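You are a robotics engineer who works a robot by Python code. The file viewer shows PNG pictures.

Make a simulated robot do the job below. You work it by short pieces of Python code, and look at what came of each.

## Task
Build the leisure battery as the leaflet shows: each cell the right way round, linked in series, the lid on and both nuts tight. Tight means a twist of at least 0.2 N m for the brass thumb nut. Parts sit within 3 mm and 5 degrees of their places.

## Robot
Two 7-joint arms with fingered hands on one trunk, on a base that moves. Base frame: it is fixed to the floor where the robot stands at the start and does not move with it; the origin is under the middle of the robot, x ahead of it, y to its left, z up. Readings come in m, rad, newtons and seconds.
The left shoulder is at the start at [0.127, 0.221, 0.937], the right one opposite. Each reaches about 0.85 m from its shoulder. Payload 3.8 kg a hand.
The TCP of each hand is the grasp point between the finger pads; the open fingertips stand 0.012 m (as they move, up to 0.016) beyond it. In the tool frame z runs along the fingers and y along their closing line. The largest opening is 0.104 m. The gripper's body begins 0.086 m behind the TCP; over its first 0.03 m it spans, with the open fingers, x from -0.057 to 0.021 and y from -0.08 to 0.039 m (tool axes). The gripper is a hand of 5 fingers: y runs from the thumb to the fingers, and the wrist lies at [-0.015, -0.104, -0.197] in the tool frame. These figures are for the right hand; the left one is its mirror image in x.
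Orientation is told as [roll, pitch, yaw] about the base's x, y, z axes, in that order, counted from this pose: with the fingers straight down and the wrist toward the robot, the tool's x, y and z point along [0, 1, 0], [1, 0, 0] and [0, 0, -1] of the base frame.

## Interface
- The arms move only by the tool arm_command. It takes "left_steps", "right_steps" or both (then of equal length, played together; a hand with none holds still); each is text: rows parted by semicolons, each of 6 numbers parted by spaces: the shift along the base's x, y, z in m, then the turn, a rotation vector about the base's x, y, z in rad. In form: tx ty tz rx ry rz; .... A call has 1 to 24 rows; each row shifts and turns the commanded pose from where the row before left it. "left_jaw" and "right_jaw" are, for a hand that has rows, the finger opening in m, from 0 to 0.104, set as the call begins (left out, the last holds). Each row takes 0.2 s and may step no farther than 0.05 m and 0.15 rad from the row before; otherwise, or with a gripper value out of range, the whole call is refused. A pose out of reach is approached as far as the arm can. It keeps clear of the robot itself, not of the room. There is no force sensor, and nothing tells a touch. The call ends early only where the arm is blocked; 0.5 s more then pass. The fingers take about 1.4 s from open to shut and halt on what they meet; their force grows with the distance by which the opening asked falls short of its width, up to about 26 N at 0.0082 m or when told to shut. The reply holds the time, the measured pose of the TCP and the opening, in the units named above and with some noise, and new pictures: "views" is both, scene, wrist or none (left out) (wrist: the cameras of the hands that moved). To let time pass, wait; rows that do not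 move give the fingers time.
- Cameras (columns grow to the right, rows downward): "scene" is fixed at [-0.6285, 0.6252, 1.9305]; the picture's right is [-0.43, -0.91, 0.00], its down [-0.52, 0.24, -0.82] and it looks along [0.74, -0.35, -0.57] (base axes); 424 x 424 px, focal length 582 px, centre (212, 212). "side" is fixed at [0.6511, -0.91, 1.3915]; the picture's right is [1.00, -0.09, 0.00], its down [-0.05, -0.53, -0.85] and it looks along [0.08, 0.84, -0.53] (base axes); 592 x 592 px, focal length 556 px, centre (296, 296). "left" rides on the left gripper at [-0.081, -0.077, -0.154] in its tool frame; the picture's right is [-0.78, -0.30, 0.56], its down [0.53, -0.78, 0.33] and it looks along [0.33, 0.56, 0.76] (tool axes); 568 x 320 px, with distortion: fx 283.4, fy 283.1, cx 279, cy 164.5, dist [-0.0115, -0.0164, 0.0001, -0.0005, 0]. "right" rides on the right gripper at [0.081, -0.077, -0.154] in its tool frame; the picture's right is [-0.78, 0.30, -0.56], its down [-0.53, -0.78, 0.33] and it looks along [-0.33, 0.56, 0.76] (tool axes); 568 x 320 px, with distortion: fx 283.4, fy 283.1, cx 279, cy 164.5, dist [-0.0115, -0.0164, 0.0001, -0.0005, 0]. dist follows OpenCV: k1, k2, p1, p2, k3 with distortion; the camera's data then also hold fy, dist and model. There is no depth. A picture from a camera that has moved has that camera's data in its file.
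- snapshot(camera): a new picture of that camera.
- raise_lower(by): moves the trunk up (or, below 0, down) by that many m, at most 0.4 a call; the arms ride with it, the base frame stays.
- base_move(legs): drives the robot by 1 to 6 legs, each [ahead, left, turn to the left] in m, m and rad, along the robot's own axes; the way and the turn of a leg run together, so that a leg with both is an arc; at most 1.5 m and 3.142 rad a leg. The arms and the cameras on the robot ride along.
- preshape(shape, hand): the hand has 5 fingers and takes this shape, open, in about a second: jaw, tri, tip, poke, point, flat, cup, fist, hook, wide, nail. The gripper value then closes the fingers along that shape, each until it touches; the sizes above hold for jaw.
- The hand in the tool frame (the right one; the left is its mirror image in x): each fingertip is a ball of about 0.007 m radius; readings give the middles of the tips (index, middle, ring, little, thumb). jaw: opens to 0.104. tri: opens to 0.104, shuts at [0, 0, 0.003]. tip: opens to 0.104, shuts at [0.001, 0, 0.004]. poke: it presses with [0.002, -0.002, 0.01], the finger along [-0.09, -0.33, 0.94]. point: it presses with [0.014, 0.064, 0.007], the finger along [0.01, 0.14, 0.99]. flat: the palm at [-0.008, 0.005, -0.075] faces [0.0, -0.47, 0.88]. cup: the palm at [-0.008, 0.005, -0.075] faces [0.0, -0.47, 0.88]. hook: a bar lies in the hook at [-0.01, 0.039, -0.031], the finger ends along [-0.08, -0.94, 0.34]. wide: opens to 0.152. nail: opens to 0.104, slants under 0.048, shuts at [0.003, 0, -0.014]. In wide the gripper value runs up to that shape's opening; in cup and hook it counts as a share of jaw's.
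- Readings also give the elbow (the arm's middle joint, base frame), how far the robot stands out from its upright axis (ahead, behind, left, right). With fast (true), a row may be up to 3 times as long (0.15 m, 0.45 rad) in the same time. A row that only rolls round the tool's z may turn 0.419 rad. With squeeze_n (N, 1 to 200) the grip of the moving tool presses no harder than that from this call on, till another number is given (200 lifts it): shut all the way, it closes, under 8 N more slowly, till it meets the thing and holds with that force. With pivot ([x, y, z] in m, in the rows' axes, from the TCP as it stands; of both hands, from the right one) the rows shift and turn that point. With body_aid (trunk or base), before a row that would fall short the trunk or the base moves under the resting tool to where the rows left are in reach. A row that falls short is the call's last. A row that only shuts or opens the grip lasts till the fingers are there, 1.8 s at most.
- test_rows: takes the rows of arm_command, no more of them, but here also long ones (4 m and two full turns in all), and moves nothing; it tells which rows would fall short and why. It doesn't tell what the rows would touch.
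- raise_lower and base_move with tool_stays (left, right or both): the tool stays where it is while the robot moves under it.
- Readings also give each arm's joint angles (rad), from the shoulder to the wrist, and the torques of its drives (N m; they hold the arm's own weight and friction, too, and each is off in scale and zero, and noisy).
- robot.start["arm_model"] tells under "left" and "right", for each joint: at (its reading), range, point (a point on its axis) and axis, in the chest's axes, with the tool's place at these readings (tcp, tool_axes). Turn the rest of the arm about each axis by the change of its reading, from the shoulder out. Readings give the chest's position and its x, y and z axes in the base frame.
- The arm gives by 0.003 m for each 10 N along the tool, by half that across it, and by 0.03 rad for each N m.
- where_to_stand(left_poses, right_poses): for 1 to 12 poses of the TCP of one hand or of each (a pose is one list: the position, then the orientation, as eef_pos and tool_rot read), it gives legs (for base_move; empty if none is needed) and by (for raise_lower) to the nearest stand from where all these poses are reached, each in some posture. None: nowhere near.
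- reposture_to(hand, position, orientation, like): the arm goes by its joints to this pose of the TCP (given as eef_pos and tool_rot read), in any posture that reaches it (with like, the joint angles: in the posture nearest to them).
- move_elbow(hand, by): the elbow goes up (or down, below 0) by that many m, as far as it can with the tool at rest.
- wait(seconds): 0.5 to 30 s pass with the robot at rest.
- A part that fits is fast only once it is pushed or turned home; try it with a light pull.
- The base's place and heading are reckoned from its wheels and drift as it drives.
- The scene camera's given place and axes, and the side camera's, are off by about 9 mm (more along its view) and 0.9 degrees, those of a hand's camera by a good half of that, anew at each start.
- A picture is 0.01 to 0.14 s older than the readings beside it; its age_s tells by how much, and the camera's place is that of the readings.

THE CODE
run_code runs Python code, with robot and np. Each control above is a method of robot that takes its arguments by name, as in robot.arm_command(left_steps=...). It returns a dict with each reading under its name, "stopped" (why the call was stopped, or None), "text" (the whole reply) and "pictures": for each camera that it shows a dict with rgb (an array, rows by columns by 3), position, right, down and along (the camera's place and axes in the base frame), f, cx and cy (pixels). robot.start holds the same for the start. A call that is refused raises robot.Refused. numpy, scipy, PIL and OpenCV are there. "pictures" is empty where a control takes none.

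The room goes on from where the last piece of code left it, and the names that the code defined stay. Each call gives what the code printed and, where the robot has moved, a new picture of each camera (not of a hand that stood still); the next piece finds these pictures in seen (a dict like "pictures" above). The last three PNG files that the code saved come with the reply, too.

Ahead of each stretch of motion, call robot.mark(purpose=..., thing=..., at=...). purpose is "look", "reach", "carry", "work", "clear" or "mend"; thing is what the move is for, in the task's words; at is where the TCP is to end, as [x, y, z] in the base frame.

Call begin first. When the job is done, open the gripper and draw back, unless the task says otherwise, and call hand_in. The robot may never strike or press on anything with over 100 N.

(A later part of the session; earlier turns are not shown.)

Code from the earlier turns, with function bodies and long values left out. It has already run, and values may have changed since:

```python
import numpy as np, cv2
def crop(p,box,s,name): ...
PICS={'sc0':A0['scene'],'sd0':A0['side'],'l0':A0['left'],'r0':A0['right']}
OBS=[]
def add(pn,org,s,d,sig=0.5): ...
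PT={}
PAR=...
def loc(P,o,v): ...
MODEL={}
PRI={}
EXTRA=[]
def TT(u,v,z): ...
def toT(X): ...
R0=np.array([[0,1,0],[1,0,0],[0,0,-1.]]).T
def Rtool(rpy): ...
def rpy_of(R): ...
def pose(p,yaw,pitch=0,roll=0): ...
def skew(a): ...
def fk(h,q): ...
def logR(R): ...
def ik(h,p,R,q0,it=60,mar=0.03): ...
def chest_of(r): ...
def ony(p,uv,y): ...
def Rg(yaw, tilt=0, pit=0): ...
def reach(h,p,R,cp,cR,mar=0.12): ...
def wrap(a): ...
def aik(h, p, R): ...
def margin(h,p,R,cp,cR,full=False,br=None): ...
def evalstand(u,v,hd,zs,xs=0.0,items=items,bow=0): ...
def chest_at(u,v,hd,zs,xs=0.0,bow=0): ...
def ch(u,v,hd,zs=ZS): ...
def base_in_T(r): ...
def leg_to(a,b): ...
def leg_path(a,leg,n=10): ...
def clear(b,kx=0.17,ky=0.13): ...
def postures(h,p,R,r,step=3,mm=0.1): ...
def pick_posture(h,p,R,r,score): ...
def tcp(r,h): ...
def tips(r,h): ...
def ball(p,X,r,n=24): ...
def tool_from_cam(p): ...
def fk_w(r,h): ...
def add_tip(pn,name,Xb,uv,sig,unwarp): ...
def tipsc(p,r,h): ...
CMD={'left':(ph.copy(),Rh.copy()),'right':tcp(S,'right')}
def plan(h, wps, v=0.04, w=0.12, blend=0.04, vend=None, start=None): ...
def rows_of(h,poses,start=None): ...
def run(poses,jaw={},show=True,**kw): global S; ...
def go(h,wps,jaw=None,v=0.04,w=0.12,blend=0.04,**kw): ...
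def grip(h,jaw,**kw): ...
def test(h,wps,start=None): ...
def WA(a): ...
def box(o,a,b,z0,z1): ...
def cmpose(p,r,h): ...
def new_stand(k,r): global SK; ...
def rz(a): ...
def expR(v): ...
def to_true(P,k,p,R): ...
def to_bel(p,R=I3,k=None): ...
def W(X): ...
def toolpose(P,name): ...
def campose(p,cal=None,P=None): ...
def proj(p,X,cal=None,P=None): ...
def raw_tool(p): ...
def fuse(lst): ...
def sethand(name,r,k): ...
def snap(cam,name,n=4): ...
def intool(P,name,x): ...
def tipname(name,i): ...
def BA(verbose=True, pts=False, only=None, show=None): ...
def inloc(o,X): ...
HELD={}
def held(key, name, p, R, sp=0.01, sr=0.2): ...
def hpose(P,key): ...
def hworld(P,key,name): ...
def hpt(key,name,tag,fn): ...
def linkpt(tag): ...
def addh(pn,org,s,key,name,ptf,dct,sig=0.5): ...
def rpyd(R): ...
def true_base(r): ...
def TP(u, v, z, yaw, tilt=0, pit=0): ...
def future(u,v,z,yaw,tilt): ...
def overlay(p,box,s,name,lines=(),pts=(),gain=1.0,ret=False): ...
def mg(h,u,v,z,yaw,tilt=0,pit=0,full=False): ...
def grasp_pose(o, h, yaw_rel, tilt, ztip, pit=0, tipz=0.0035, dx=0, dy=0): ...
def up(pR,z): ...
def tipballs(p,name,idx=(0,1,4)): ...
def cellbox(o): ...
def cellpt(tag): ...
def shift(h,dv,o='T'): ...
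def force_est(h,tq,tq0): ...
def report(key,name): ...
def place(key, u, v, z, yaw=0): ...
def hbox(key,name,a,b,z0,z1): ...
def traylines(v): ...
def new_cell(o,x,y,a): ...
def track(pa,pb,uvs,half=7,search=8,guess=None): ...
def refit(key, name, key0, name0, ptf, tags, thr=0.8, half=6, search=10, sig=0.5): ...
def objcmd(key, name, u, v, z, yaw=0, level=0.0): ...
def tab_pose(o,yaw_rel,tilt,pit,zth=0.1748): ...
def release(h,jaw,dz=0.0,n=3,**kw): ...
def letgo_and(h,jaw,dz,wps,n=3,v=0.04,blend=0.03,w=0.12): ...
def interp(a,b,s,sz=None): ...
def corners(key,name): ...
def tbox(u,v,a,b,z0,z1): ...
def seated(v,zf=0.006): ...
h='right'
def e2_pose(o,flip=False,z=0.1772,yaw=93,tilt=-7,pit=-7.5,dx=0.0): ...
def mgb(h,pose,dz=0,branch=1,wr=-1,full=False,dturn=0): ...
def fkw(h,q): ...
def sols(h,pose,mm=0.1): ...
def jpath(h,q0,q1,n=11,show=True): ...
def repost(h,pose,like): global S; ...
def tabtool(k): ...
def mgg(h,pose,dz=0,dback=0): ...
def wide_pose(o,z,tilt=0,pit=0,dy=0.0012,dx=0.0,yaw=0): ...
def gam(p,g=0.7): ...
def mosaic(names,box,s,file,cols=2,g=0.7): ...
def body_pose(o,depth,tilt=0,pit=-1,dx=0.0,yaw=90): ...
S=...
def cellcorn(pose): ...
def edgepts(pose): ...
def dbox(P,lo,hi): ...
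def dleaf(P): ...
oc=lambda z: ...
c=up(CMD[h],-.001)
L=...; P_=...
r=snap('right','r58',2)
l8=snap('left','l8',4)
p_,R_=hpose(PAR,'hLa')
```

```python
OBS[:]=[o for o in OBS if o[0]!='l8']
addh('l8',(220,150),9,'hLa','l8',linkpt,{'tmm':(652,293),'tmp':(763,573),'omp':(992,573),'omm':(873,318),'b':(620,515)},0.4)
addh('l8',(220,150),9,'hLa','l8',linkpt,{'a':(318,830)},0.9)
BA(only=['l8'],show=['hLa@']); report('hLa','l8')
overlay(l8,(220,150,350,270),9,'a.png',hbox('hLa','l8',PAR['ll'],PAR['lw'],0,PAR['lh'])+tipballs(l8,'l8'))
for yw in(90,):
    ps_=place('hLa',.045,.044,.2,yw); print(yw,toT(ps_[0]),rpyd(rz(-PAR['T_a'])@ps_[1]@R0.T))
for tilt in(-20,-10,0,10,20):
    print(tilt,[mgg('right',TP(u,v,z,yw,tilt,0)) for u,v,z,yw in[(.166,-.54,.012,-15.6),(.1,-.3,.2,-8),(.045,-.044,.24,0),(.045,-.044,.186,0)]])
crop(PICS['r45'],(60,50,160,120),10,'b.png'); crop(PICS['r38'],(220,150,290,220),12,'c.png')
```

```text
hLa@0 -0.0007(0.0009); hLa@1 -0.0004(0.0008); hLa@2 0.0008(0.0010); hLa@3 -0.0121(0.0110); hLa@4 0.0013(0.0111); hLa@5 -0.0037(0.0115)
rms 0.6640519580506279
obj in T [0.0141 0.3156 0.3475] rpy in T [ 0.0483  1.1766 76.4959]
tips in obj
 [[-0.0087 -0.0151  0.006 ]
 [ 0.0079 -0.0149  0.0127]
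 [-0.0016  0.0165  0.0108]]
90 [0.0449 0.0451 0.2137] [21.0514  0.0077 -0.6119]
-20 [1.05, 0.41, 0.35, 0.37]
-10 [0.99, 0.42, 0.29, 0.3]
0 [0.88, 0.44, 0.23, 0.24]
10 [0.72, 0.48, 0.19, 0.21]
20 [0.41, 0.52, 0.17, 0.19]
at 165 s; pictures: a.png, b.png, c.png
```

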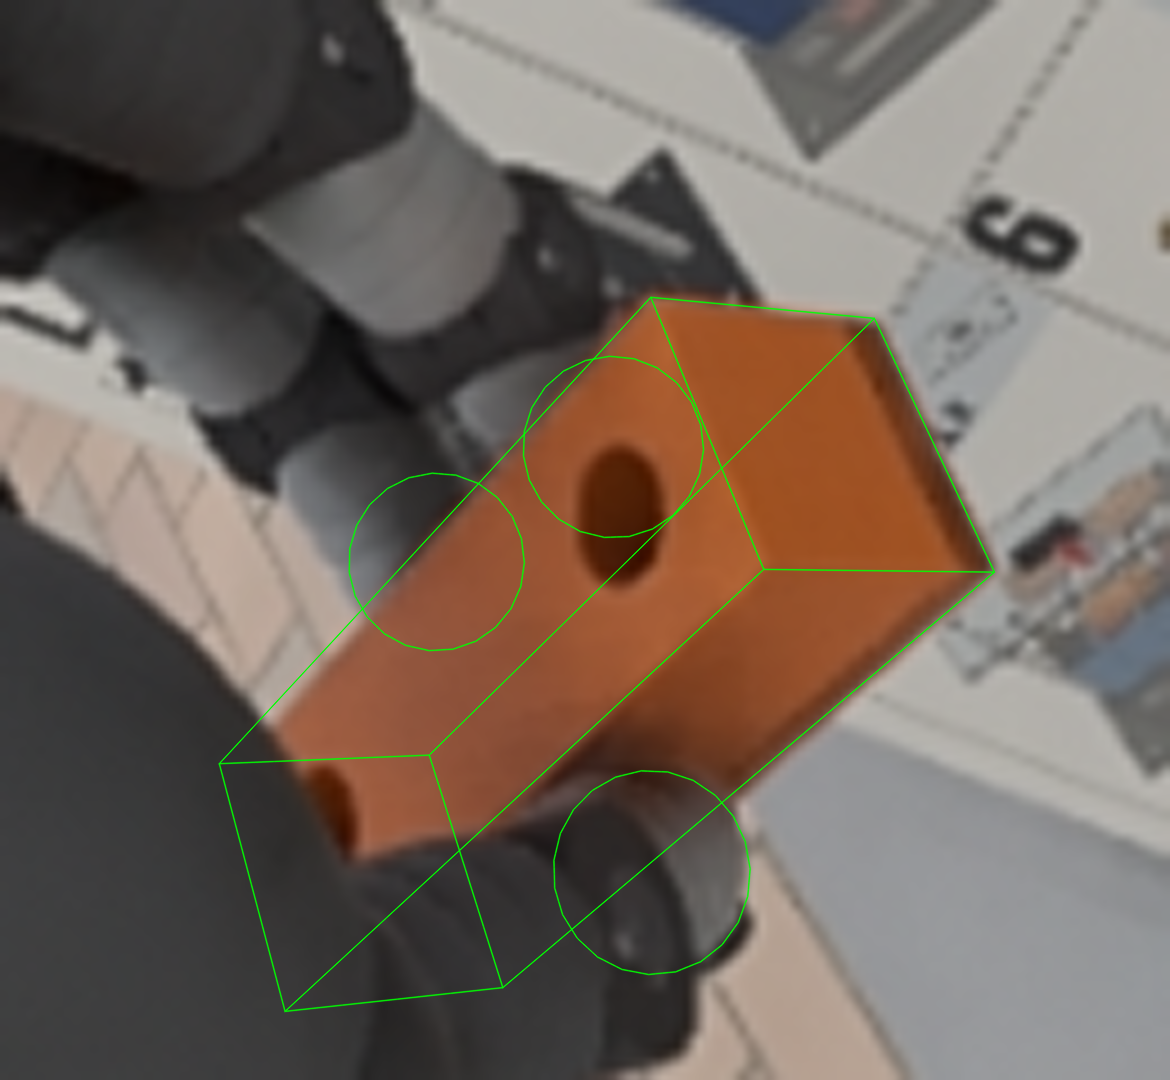

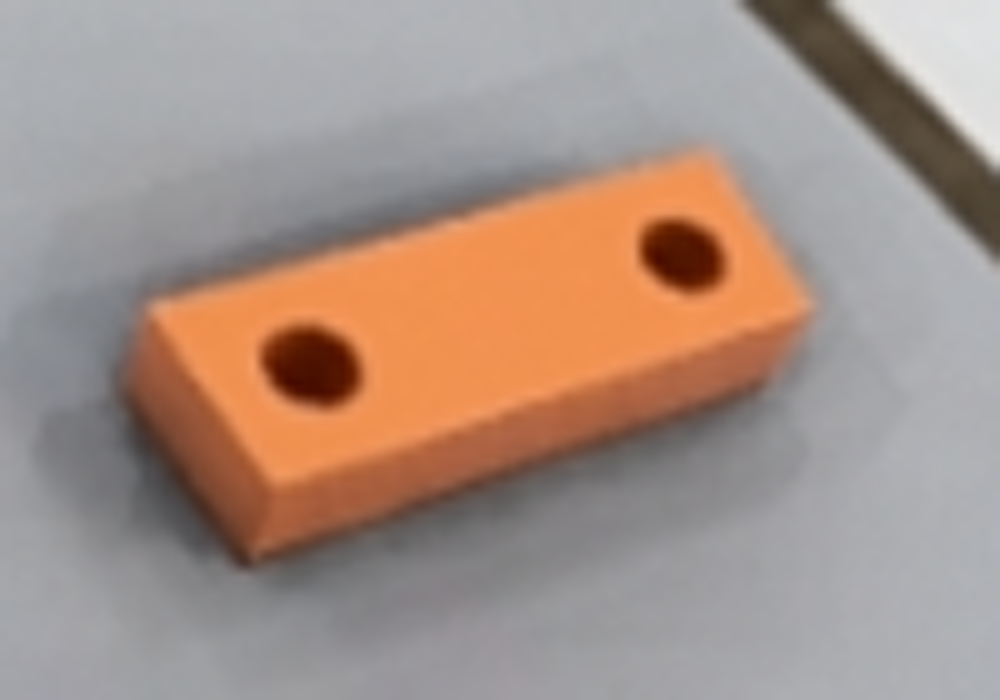

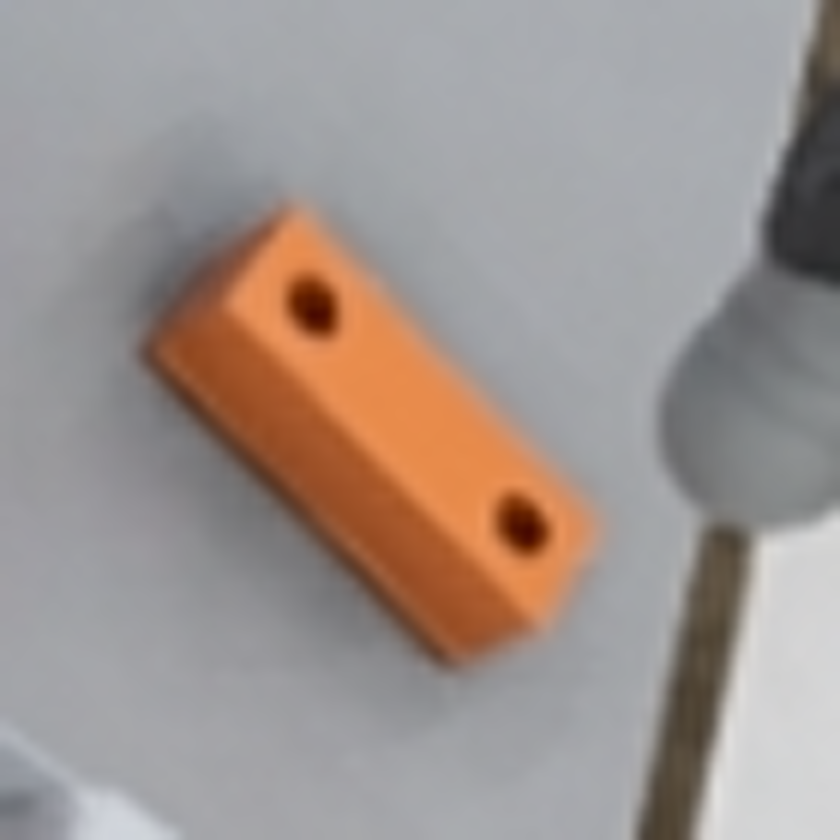

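```python
add('r45',(60,50),10,{'L3a':(312,366),'L3b':(683,256)},0.3); add('r45',(60,50),10,{'L3tpm':(145,305),'L3tpp':(274,487),'L3tmm':(712,147),'L3tmp':(818,308),'L3opp':(248,565)})
add('r38',(220,150),12,{'L3a':(313,305),'L3b':(523,523)},0.3); add('r38',(220,150),12,{'L3tpm':(297,200),'L3tpp':(225,302),'L3tmm':(605,527),'L3tmp':(543,632),'L3opp':(143,352),'L3omp':(452,668)})
BA(only=['r45','r38','sd0','r1'],show=['L3_']); print(toT(loc(PAR,'L3',[0,0,0])),np.degrees(PAR['L3_a']-PAR['T_a']))
gL3=to_bel(*grasp_pose('L3','right',-90,-8,0.0135,pit=-1))
hov=up(gL3,0.06)
a=CMD['right']
w1=(a[0]+rz(PAR['T_a'])@[0.005,-0.004,0.06],a[1])
wr=[w1,TP(.07,-.11,.26,62,-2,-2),TP(.14,-.42,.17,8,-6,-1),hov]
pr=plan('right',wr,v=0.046,w=0.14,blend=0.03)
hl=place('hLa',.045,.044,.235,90)
ml=interp(CMD['left'],hl,0.7,0.35)
pl=plan('left',[ml,hl],v=0.035,blend=0.05)
n=len(pr); pl=[CMD['left']]*(n-len(pl))+pl; print(n,len(pl))
t=robot.test_rows(right_steps='; '.join(rows_of('right',pr)),left_steps='; '.join(rows_of('left',pl)))['text']; print(t)
print(np.round([toT(p[0]) for p in pr[:9]],3)); print(np.round([toT(p[0]) for p in pl[-12:]],3))
```

```text
L3_x 0.9636(0.0004); L3_y -0.3986(0.0004); L3_a 96.68deg(0.30)
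res sd0 nutA [1.2912 0.1142]
res sd0 Comp [0.0143 1.1499]
rms 0.5703418397497334
[ 0.1661 -0.5399  0.    ] 75.08062879568976
18 18
every row is in reach
left fingertips at the last pose, as now bent (base frame): [[0.652, 0.099, 1.021], [0.646, 0.115, 1.028], [0.633, 0.099, 1.099], [0.627, 0.107, 1.108], [0.62, 0.095, 1.025]]
right fingertips at the last pose, as now bent (base frame): [[0.972, -0.388, 0.854], [0.976, -0.405, 0.857], [0.984, -0.42, 0.861], [0.984, -0.433, 0.875], [0.95, -0.398, 0.856]]
[[-0.002  0.069  0.205]
 [ 0.001  0.066  0.233]
 [ 0.013  0.038  0.252]
 [ 0.029 -0.005  0.254]
 [ 0.046 -0.047  0.257]
 [ 0.062 -0.09   0.259]
 [ 0.075 -0.133  0.253]
 [ 0.084 -0.176  0.24 ]
 [ 0.094 -0.219  0.228]]
[[0.012 0.317 0.363]
 [0.014 0.306 0.361]
 [0.016 0.284 0.356]
 [0.02  0.251 0.349]
 [0.024 0.218 0.342]
 [0.028 0.184 0.335]
 [0.032 0.152 0.327]
 [0.036 0.122 0.313]
 [0.039 0.095 0.294]
 [0.042 0.07  0.271]
 [0.044 0.053 0.256]
 [0.045 0.045 0.249]]
at 165 s; pictures: scene, side
```

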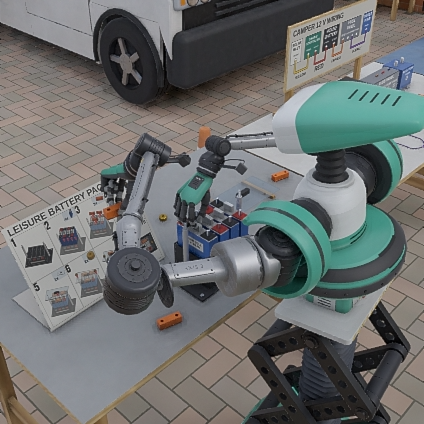

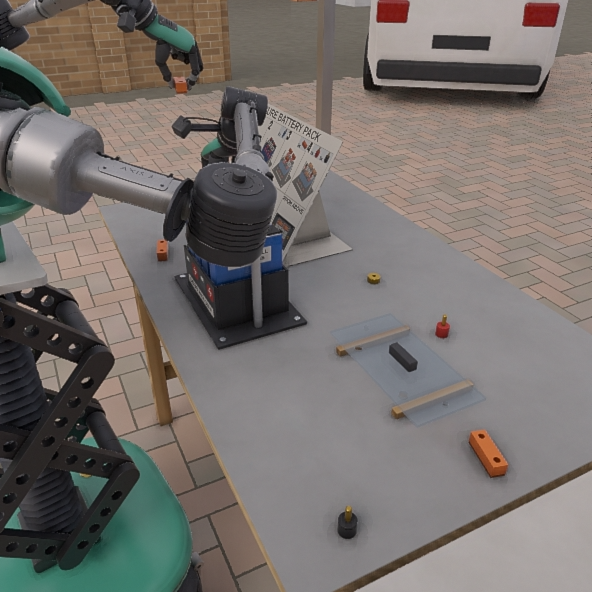

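```python
robot.mark(purpose='carry',thing='link for the back studs of cells 1 and 2 (left hand); the right hand goes on to the next link',at=[float(x) for x in hl[0]])
run({'right':pr,'left':pl},{'right':0.024})
l=snap('left','l9',4); sd=snap('side','sd59',6); sc=snap('scene','sc59',6); r=snap('right','r59',2)
crop(l,(200,90,500,320),4.5,'a.png'); crop(sd,(180,150,310,280),9,'b.png')
```

```text
right t 169.0 err mm [ 1.4  0.4 -0.8] rot [-0.005  0.002  0.004] w 0.0247 q [1.025, 1.389, -1.288, 1.173, 1.215, -0.611, 0.374] elb [0.553, -0.4546, 1.1623] tq [9.92, 7.29, 9.18, -0.9, -0.32, 0.78, 0.0]
left t 169.0 err mm [-1.2  0.2 -2.7] rot [-0.001 -0.002 -0.002] w 0.0169 q [1.742, 0.113, -1.614, 1.719, 0.953, -1.738, 1.267] elb [0.3722, 0.2843, 1.2297] tq [21.44, 2.24, 5.87, -0.42, -0.9, -0.1, -0.02]
at 169 s; pictures: scene, right, left, side, a.png, b.png
```

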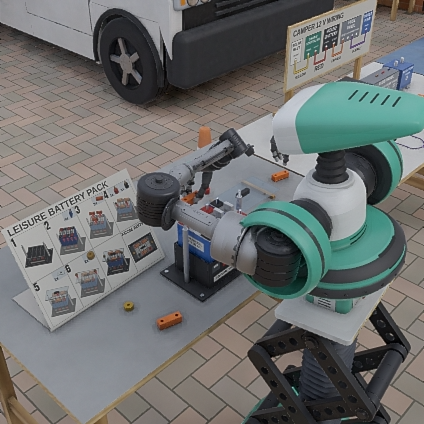

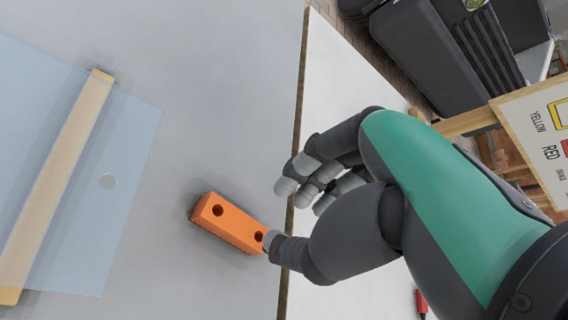

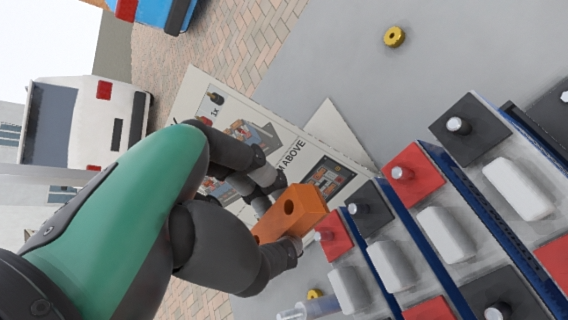

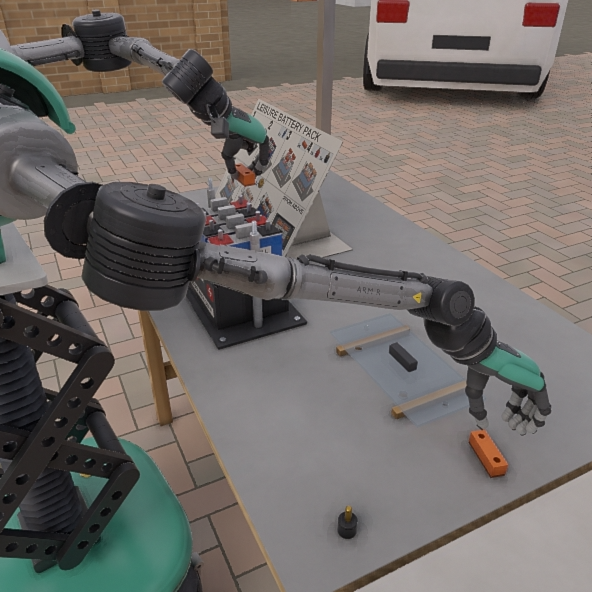

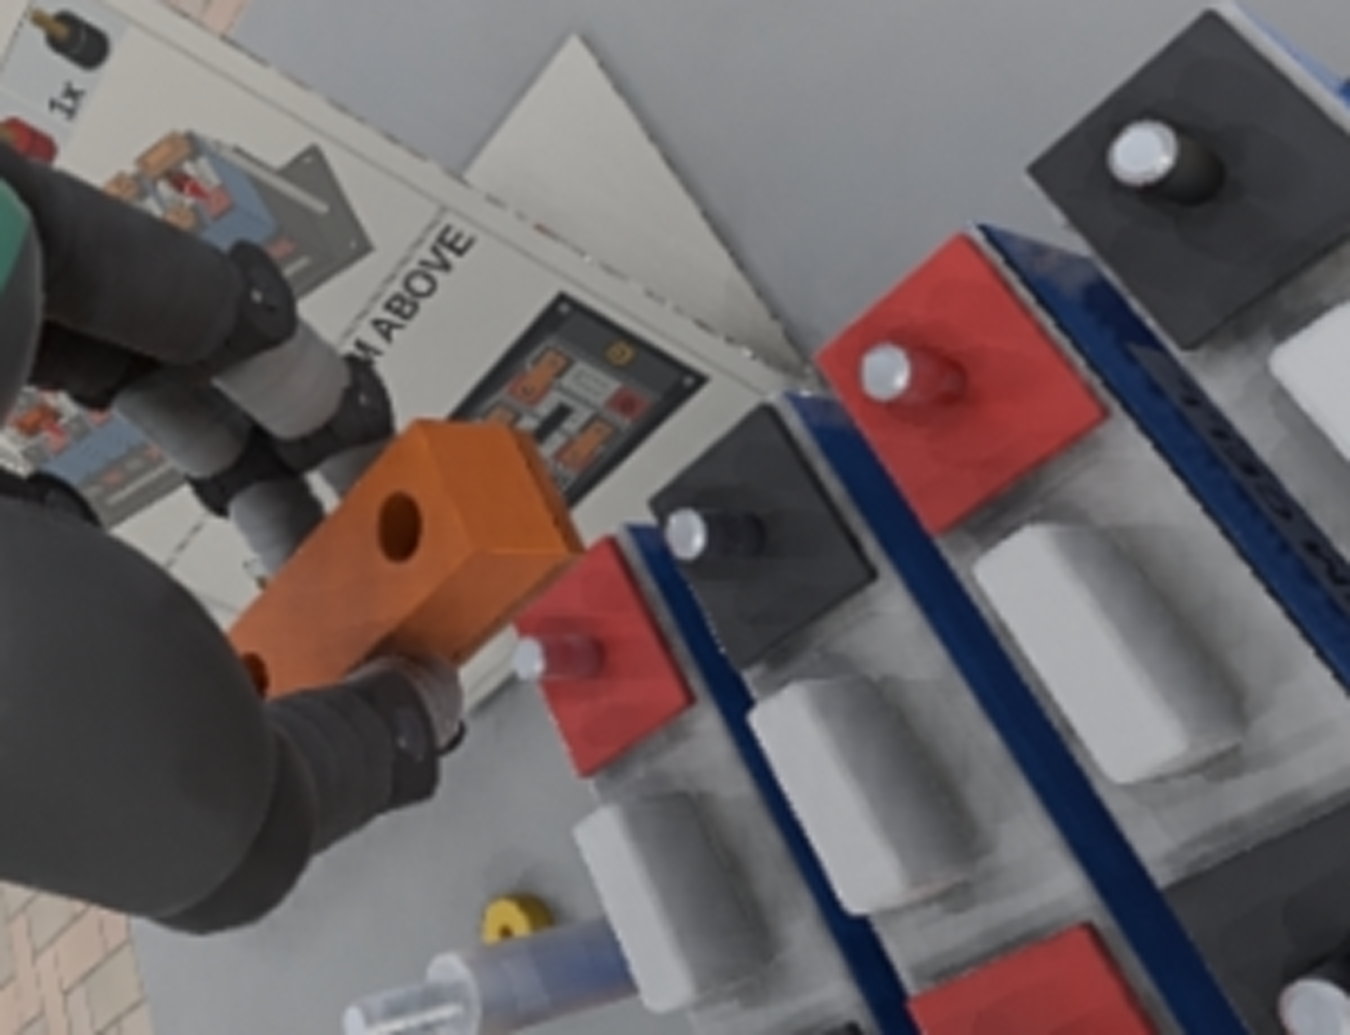

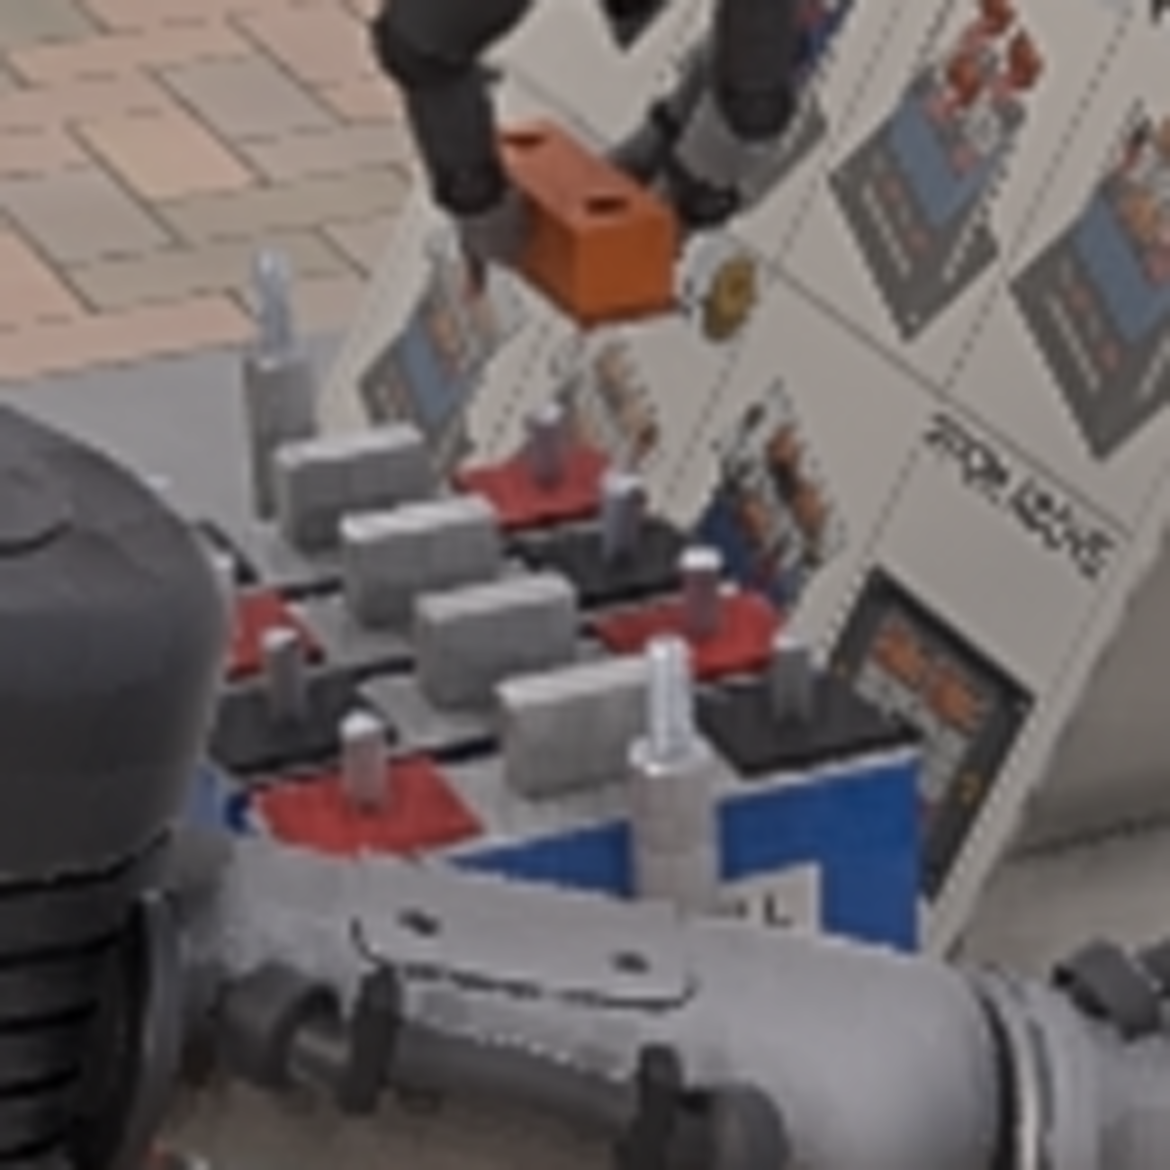

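```python
PAR['zf']=0.008
for i,v in enumerate((.066,.022,-.022,-.066)):
    o='c%d'%(i+1); X=TT(0,v,0); PAR.update({o+'_x':X[0],o+'_y':X[1],o+'_a':PAR['T_a']})
    PRI[o+'_x']=(X[0],.002); PRI[o+'_y']=(X[1],.002); PRI[o+'_a']=(PAR['T_a'],.02)
    for t in['r','b']+[t+a+b for t in'tgPq' for a in'pm' for b in'pm']: MODEL[o+t]=lambda P,o=o,f=cellpt(t): loc(P,o,f(P))+[0,0,P['zf']]
add('l9',(200,90),4.5,{'c1r':(531,659),'c2r':(686,534),'c3r':(885,373),'c4r':(1142,153),'c3b':(1315,1013),'pL':(360,1022)},0.35)
add('l9',(200,90),4.5,{'c1Ppm':(612,536),'c1qpm':(696,704),'c1qpp':(583,777),'c2Ppm':(770,402),'c2Ppp':(649,502),'c2qpm':(878,574),'c3Ppm':(964,232),'c3Ppp':(815,356),'c3qpm':(1107,413),'c3qpp':(937,535),'c4Ppm':(1213,8),'c4Ppp':(1028,170),'c4qpp':(1189,350),'c2qmm':(1090,922),'c2qmp':(908,995),'sL':(452,995)},0.8)
add('sd59',(180,150),9,{'c1r':(547,412),'c2r':(622,482),'c3r':(701,557),'c4r':(792,645),'c3b':(281,637),'c4b':(362,724),'pL':(270,257),'pR':(666,645)},0.3)
add('r58',(80,80),4.5,{'c2b':(505,750),'c2r':(1063,1043),'bFL':(375,441)},0.4); add('r58',(80,80),4.5,{'c1b':(667,448)},0.8)
refit('hLb','l9','hLa','l8',linkpt,['tmm','tmp','omp','omm','a','b'],thr=0.93,half=5,search=3)
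crop(l,(240,160,350,260),11,'a.png')
```

```text
{'tmm': ([-3.0, 3.0], 0.24), 'tmp': ([-0.2, -0.4], 0.94), 'omp': ([-0.3, -0.3], 0.54), 'omm': ([1.5, -0.0], 0.41), 'a': ([-0.1, -0.3], 0.97), 'b': ([-0.1, -0.1], 0.98)}
hLb@0 -0.0030(0.0047); hLb@1 0.0023(0.0029); hLb@2 0.0020(0.0035); hLb@3 0.0307(0.0552); hLb@4 0.0181(0.0260); hLb@5 0.0023(0.0142)
res l9 c3r [ 0.3058 -0.8812]
res l9 c4r [0.7201 0.9006]
res l9 c3b [ 1.418  -0.0924]
res l9 c1Ppm [-1.8028  0.0317]
res l9 c1qpm [-2.497  -0.3456]
res l9 c2Ppm [-1.8242 -0.2341]
res l9 c2qpm [-2.2973  0.2223]
res l9 c2qmm [-2.6415  0.5156]
rms 1.4250114315060383
at 169 s; pictures: a.png
```

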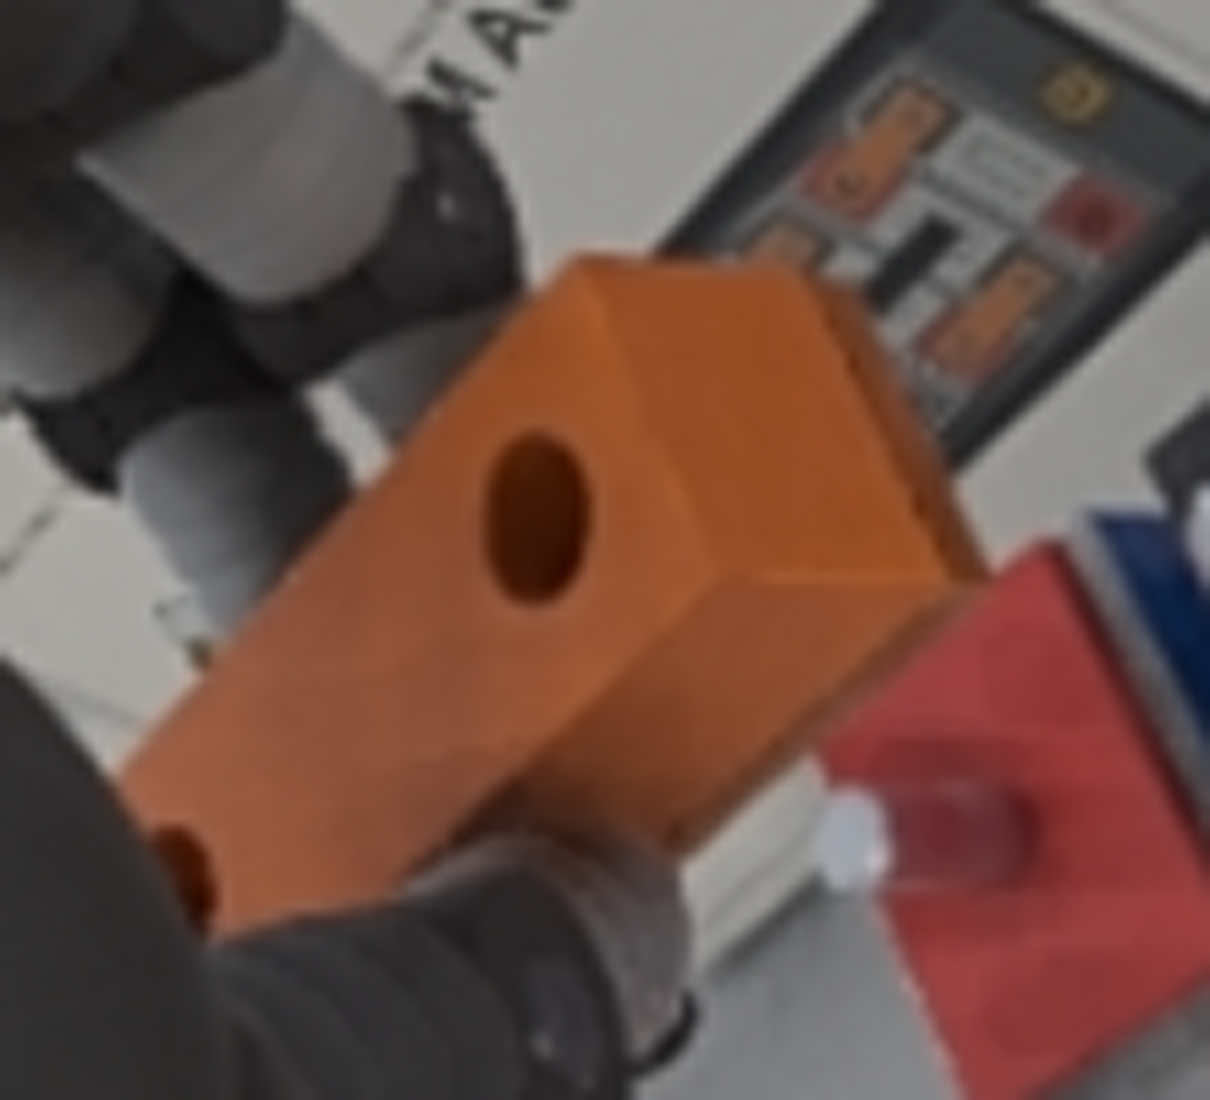

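```python
OBS[:]=[o for o in OBS if not(o[0]=='l9' and (o[1][2:] in('Ppm','qpm','qmm') or o[1].startswith('hLb')))]
addh('l9',(240,160),11,'hLb','l9',linkpt,{'tmm':(578,255),'tmp':(717,575),'omp':(992,578),'omm':(845,287),'a':(170,905)},0.45)
addh('l9',(240,160),11,'hLb','l9',linkpt,{'b':(537,518)},0.25)
addh('sd59',(180,150),9,'hLb','l9',linkpt,{'b':(602,204),'a':(522,137)},0.3)
addh('sd59',(180,150),9,'hLb','l9',linkpt,{'tmp':(575,228),'tmm':(673,207),'omp':(583,322),'omm':(677,312)},0.6)
print(len(EXTRA))
EXTRA0=list(EXTRA)
def lineobs(pn,org,s,key,hn,ptf,t1,t2,XY,sig=0.4):
    uv=np.array(org)+np.array(XY,float)/s; p=PICS[pn]
    def e(C,P,Q):
        po,Ro=hworld(P,key,hn); a,b=proj(p,np.array([po+Ro@ptf(t1)(P),po+Ro@ptf(t2)(P)]),C[p['cam']],P)
        n=np.array([b[1]-a[1],a[0]-b[0]]); n/=np.linalg.norm(n); return np.array([(uv-a)@n/sig])
    EXTRA.append(e)
lineobs('l9',(240,160),11,'hLb','l9',linkpt,'tmm','tpm',(120,772)); lineobs('l9',(240,160),11,'hLb','l9',linkpt,'tmp','tpp',(400,880),.6); lineobs('l9',(240,160),11,'hLb','l9',linkpt,'omp','opp',(690,860))
def tipcon(key,hn,half,sig=0.0006):
    def e(C,P,Q):
        po,Ro=hpose(P,key); y=((PICS[hn]['tips']-po)@Ro)[[0,1,4],1]; return np.array([(y[0]/2+y[1]/2+y[2])/2/sig])
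    EXTRA.append(e)
tipcon('hLb','l9',PAR['lw'],0.0008)
BA(only=['l9','sd59','r58'],show=['hLb@','c1_','c2_','c3_','c4_','zf']); report('hLb','l9')
def studs():
    for c in('c1','c2','c3','c4'): print(c,'front',np.round(toT(PT[c+'b']),4),'back',np.round(toT(PT[c+'r']),4))
studs()
overlay(l,(240,160,400,280),8,'a.png',hbox('hLb','l9',PAR['ll'],PAR['lw'],0,PAR['lh']),[PT['c1r'],PT['c2r']])
overlay(sd,(220,155,280,220),16,'b.png',hbox('hLb','l9',PAR['ll'],PAR['lw'],0,PAR['lh']),[PT['c1r'],PT['c2r'],PT['c3r']])
```

```text
0
zf 0.0076(0.0003); c1_x 0.5854(0.0003); c1_y 0.1048(0.0005); c1_a 20.34deg(0.46); c2_x 0.6018(0.0002); c2_y 0.0633(0.0004); c2_a 21.92deg(0.19); c3_x 0.6179(0.0002); c3_y 0.0231(0.0005); c3_a 21.47deg(0.20); c4_x 0.6350(0.0003); c4_y -0.0183(0.0006); c4_a 21.62deg(0.57); hLb@0 0.0014(0.0006); hLb@1 -0.0001(0.0003); hLb@2 -0.0014(0.0005); hLb@3 0.0133(0.0095); hLb@4 -0.0075(0.0070); hLb@5 0.0302(0.0058)
rms 0.7177301953493435
obj in T [0.0432 0.0448 0.2329] rpy in T [ 0.7224 -0.3312 91.5944]
tips in obj
 [[-0.0105 -0.0146  0.0077]
 [ 0.0061 -0.0148  0.0142]
 [-0.0028  0.016   0.0121]]
c1 front [-0.0453  0.0684  0.1918] back [0.0449 0.0664 0.1918]
c2 front [-0.0453  0.0226  0.1918] back [0.0448 0.0231 0.1918]
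c3 front [-0.0452 -0.0204  0.1918] back [ 0.045  -0.0206  0.1918]
c4 front [-0.0446 -0.0653  0.1918] back [ 0.0456 -0.0653  0.1918]
at 169 s; pictures: a.png, b.png
```

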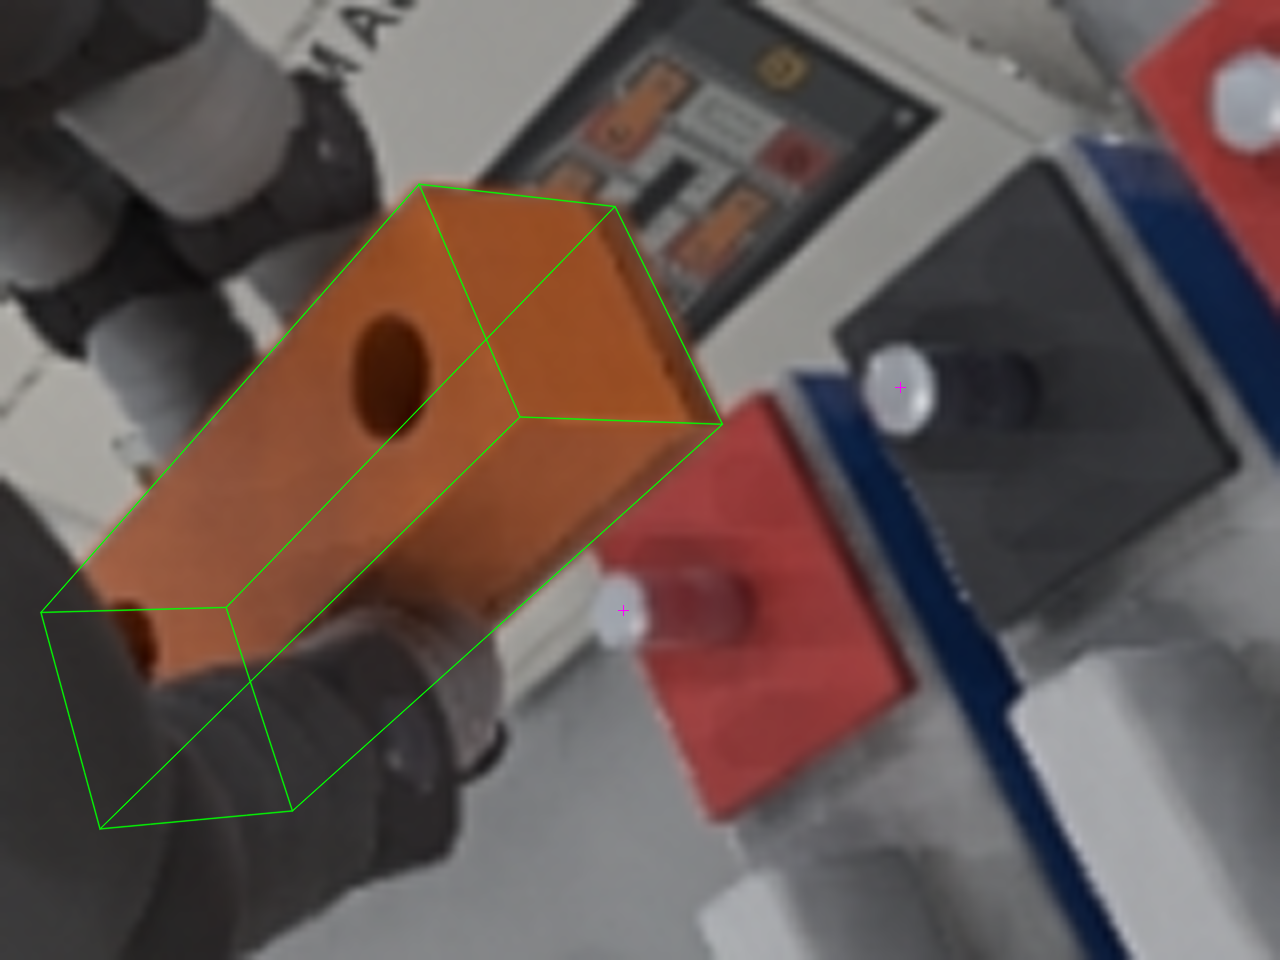

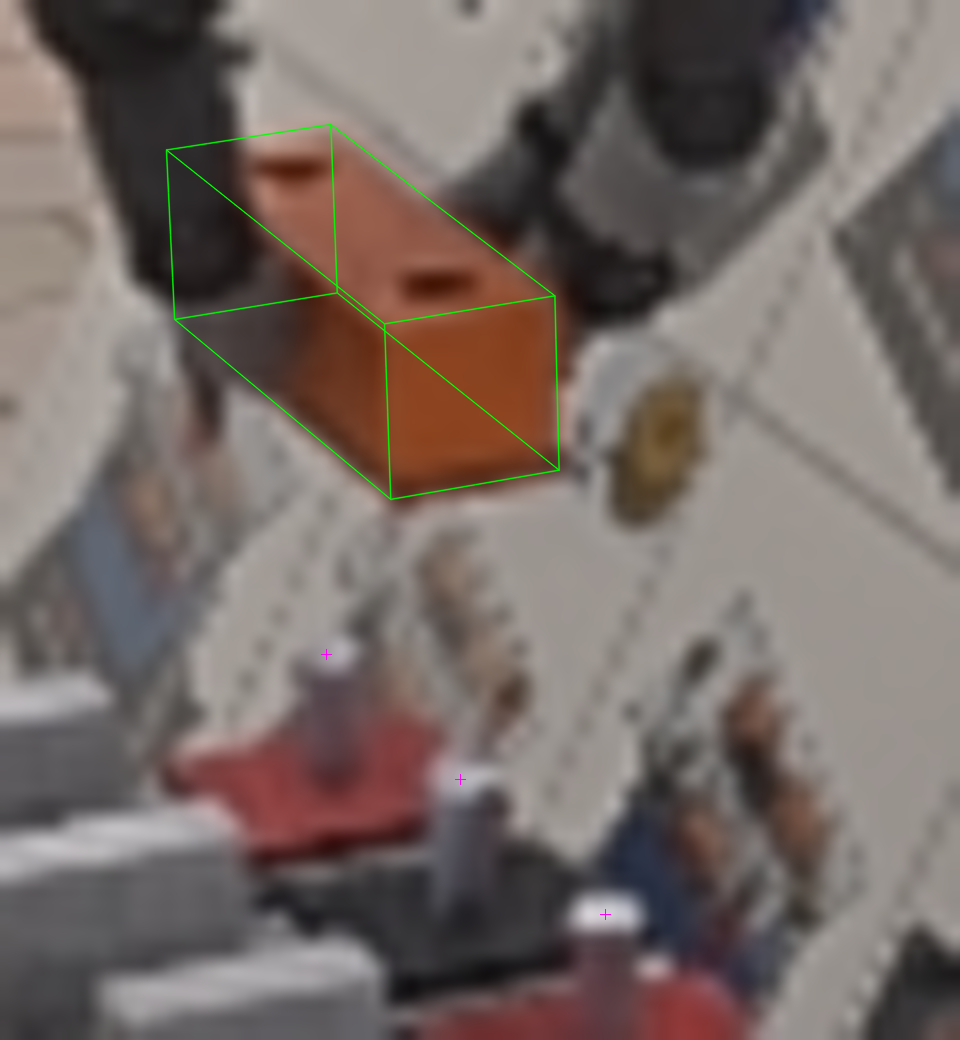

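```python
EXTRA[:]=[]
h='left'
def smid(a,b):
    A,B=toT(PT[a]),toT(PT[b]); m=(A+B)/2; return m[0],m[1],np.degrees(np.arctan2(A[1]-B[1],A[0]-B[0]))
su,sv,sy=smid('c1r','c2r'); print(su,sv,sy)
tg=objcmd('hLb','l9',su,sv,0.196,yaw=sy,level=1.0)
go(h,[tg],v=0.016)
l=snap('left','l10',4); sd=snap('side','sd60',6)
HELD['hLc']=hpose(PAR,'hLb')
for i in range(6): PAR['hLc@%d'%i]=0.; PRI['hLc@%d'%i]=(0,.0004 if i<3 else .005)
report('hLc','l10')
overlay(l,(240,110,440,320),6,'a.png',hbox('hLc','l10',PAR['ll'],PAR['lw'],0,PAR['lh']),[PT[c+s] for c in('c1','c2','c3','c4') for s in 'rb']+[PT['pL']])
overlay(sd,(220,165,280,230),16,'b.png',hbox('hLc','l10',PAR['ll'],PAR['lw'],0,PAR['lh']),[PT['c1r'],PT['c2r'],PT['c3r']])
```

```text
0.044860566682811076 0.04472162541326631 89.93918662478515
left t 170.3 err mm [ 0.1  1.  -1.3] rot [ 0.002 -0.002  0.005] w 0.0169 q [1.684, 0.119, -1.674, 1.724, 0.874, -1.681, 1.293] elb [0.374, 0.284, 1.2118] tq [20.98, 0.6, 5.65, -0.03, -0.86, -0.14, -0.07]
obj in T [0.0475 0.0462 0.1948] rpy in T [-0.0414 -0.2286 90.3953]
tips in obj
 [[-0.0105 -0.0146  0.0077]
 [ 0.0061 -0.0148  0.0142]
 [-0.0028  0.016   0.0121]]
at 170 s; pictures: scene, left, side, a.png, b.png
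```

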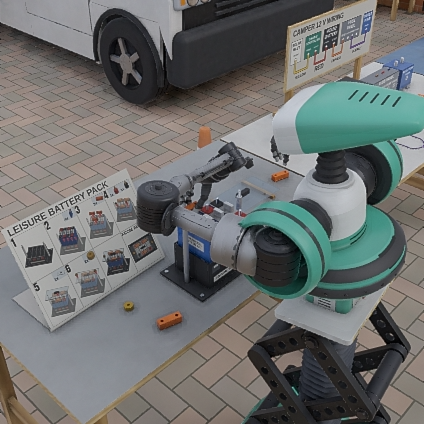

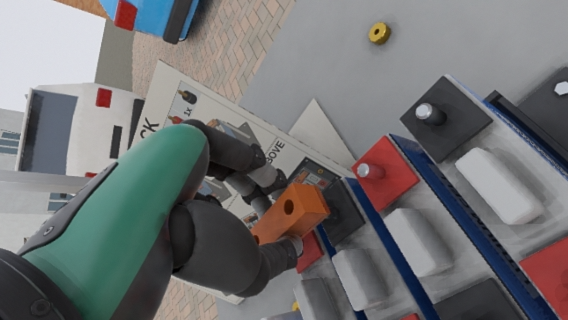

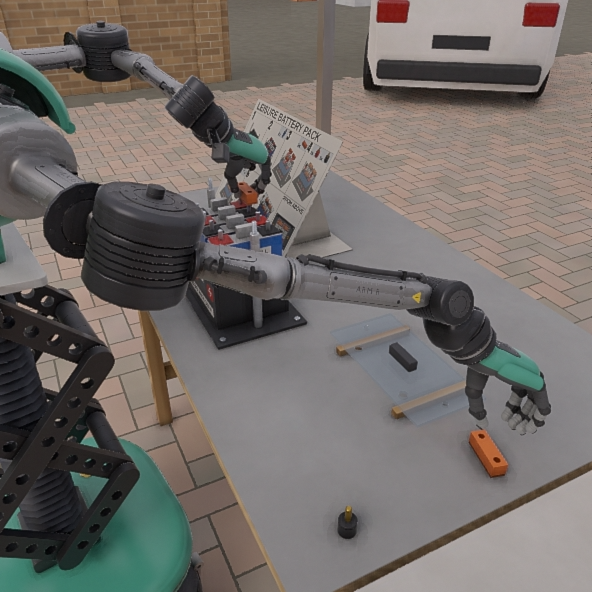

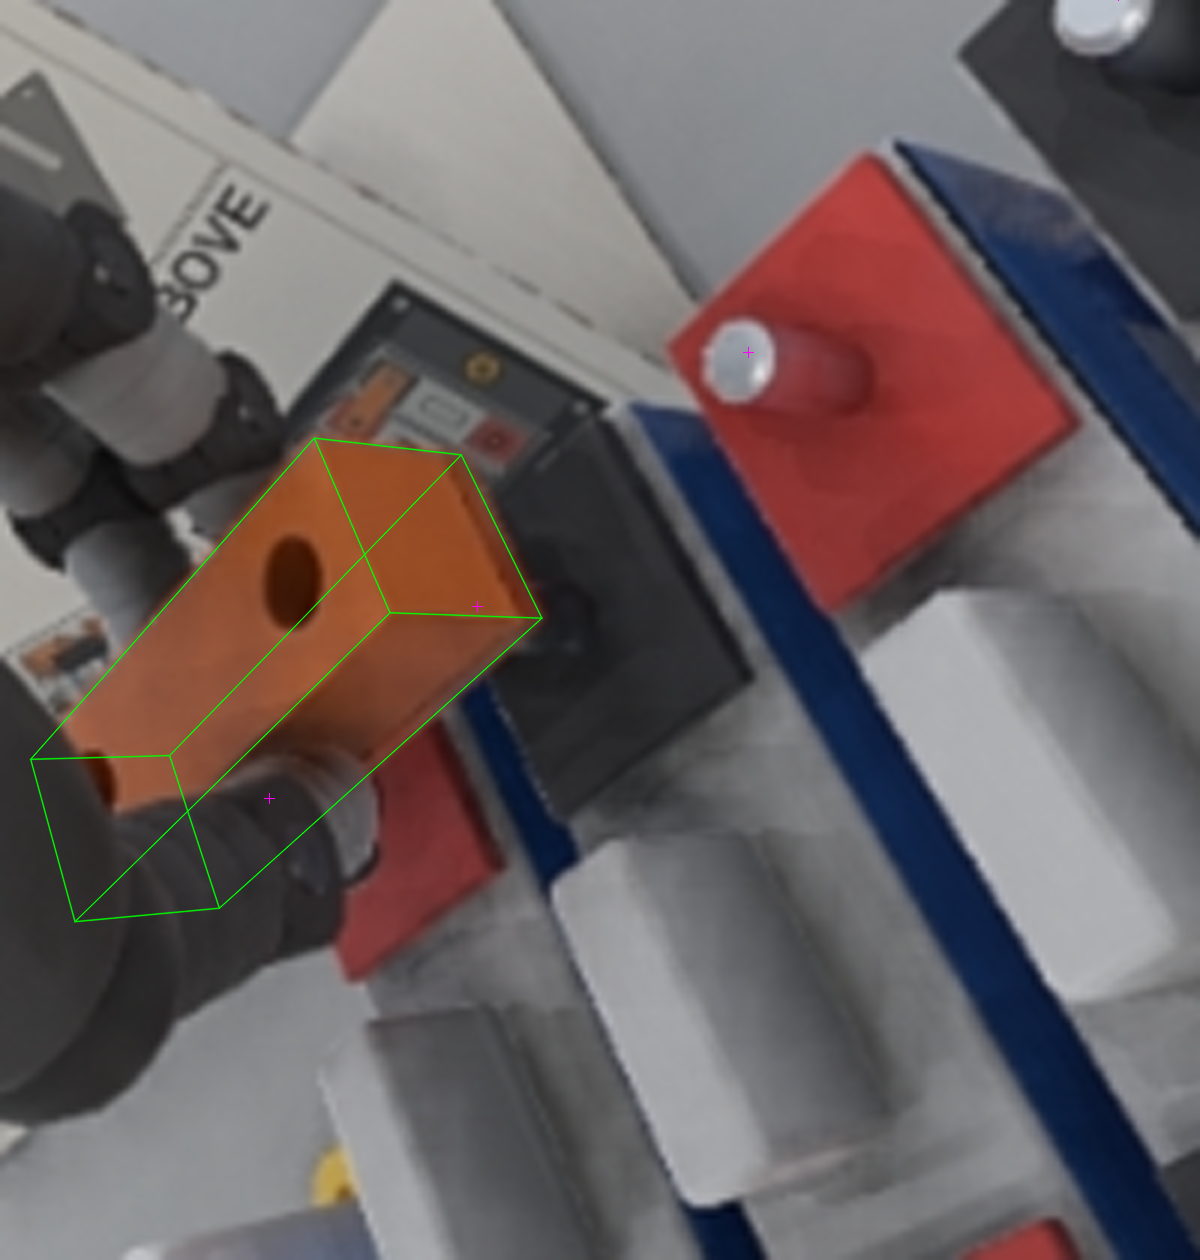

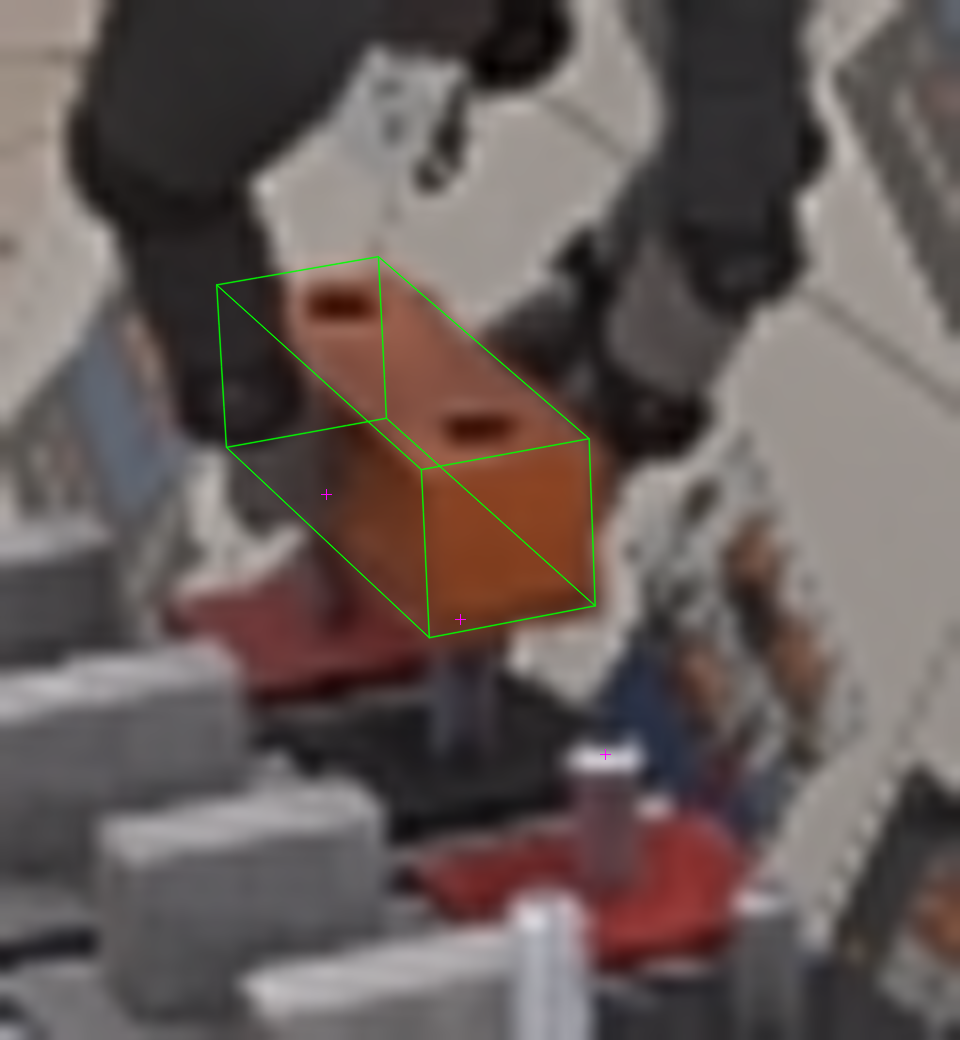

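```python
add('l10',(240,110),6,{'c3r':(740,361),'c4r':(1101,10)},0.35); add('l10',(240,110),6,{'c3Ppp':(665,345),'c3qpp':(829,617),'c4Ppp':(957,54),'c1qpp':(350,984),'c2qpp':(562,820)},0.8)
addh('l10',(240,110),6,'hLc','l10',linkpt,{'b':(293,582)},0.25); addh('l10',(240,110),6,'hLc','l10',linkpt,{'tmm':(316,438),'omp':(541,616)},0.5)
addh('sd60',(220,165),16,'hLc','l10',linkpt,{'a':(337,303),'b':(478,427)},0.25); addh('sd60',(220,165),16,'hLc','l10',linkpt,{'tmp':(420,470),'omp':(430,645)},0.6)
BA(only=['l10','sd60'],show=['hLc@']); report('hLc','l10')
overlay(l,(240,110,440,320),6,'a.png',hbox('hLc','l10',PAR['ll'],PAR['lw'],0,PAR['lh']),[PT[c+s] for c in('c1','c2','c3','c4') for s in 'rb']+[PT['pL']])
```

```text
hLc@0 -0.0000(0.0003); hLc@1 -0.0001(0.0002); hLc@2 -0.0000(0.0003); hLc@3 0.0003(0.0047); hLc@4 0.0000(0.0044); hLc@5 -0.0001(0.0044)
rms 0.6658373362743403
obj in T [0.0477 0.0447 0.1949] rpy in T [-0.0278 -0.2508 90.3317]
tips in obj
 [[-0.0105 -0.0145  0.0077]
 [ 0.0061 -0.0147  0.0143]
 [-0.0028  0.0161  0.0121]]
at 170 s; pictures: a.png
```

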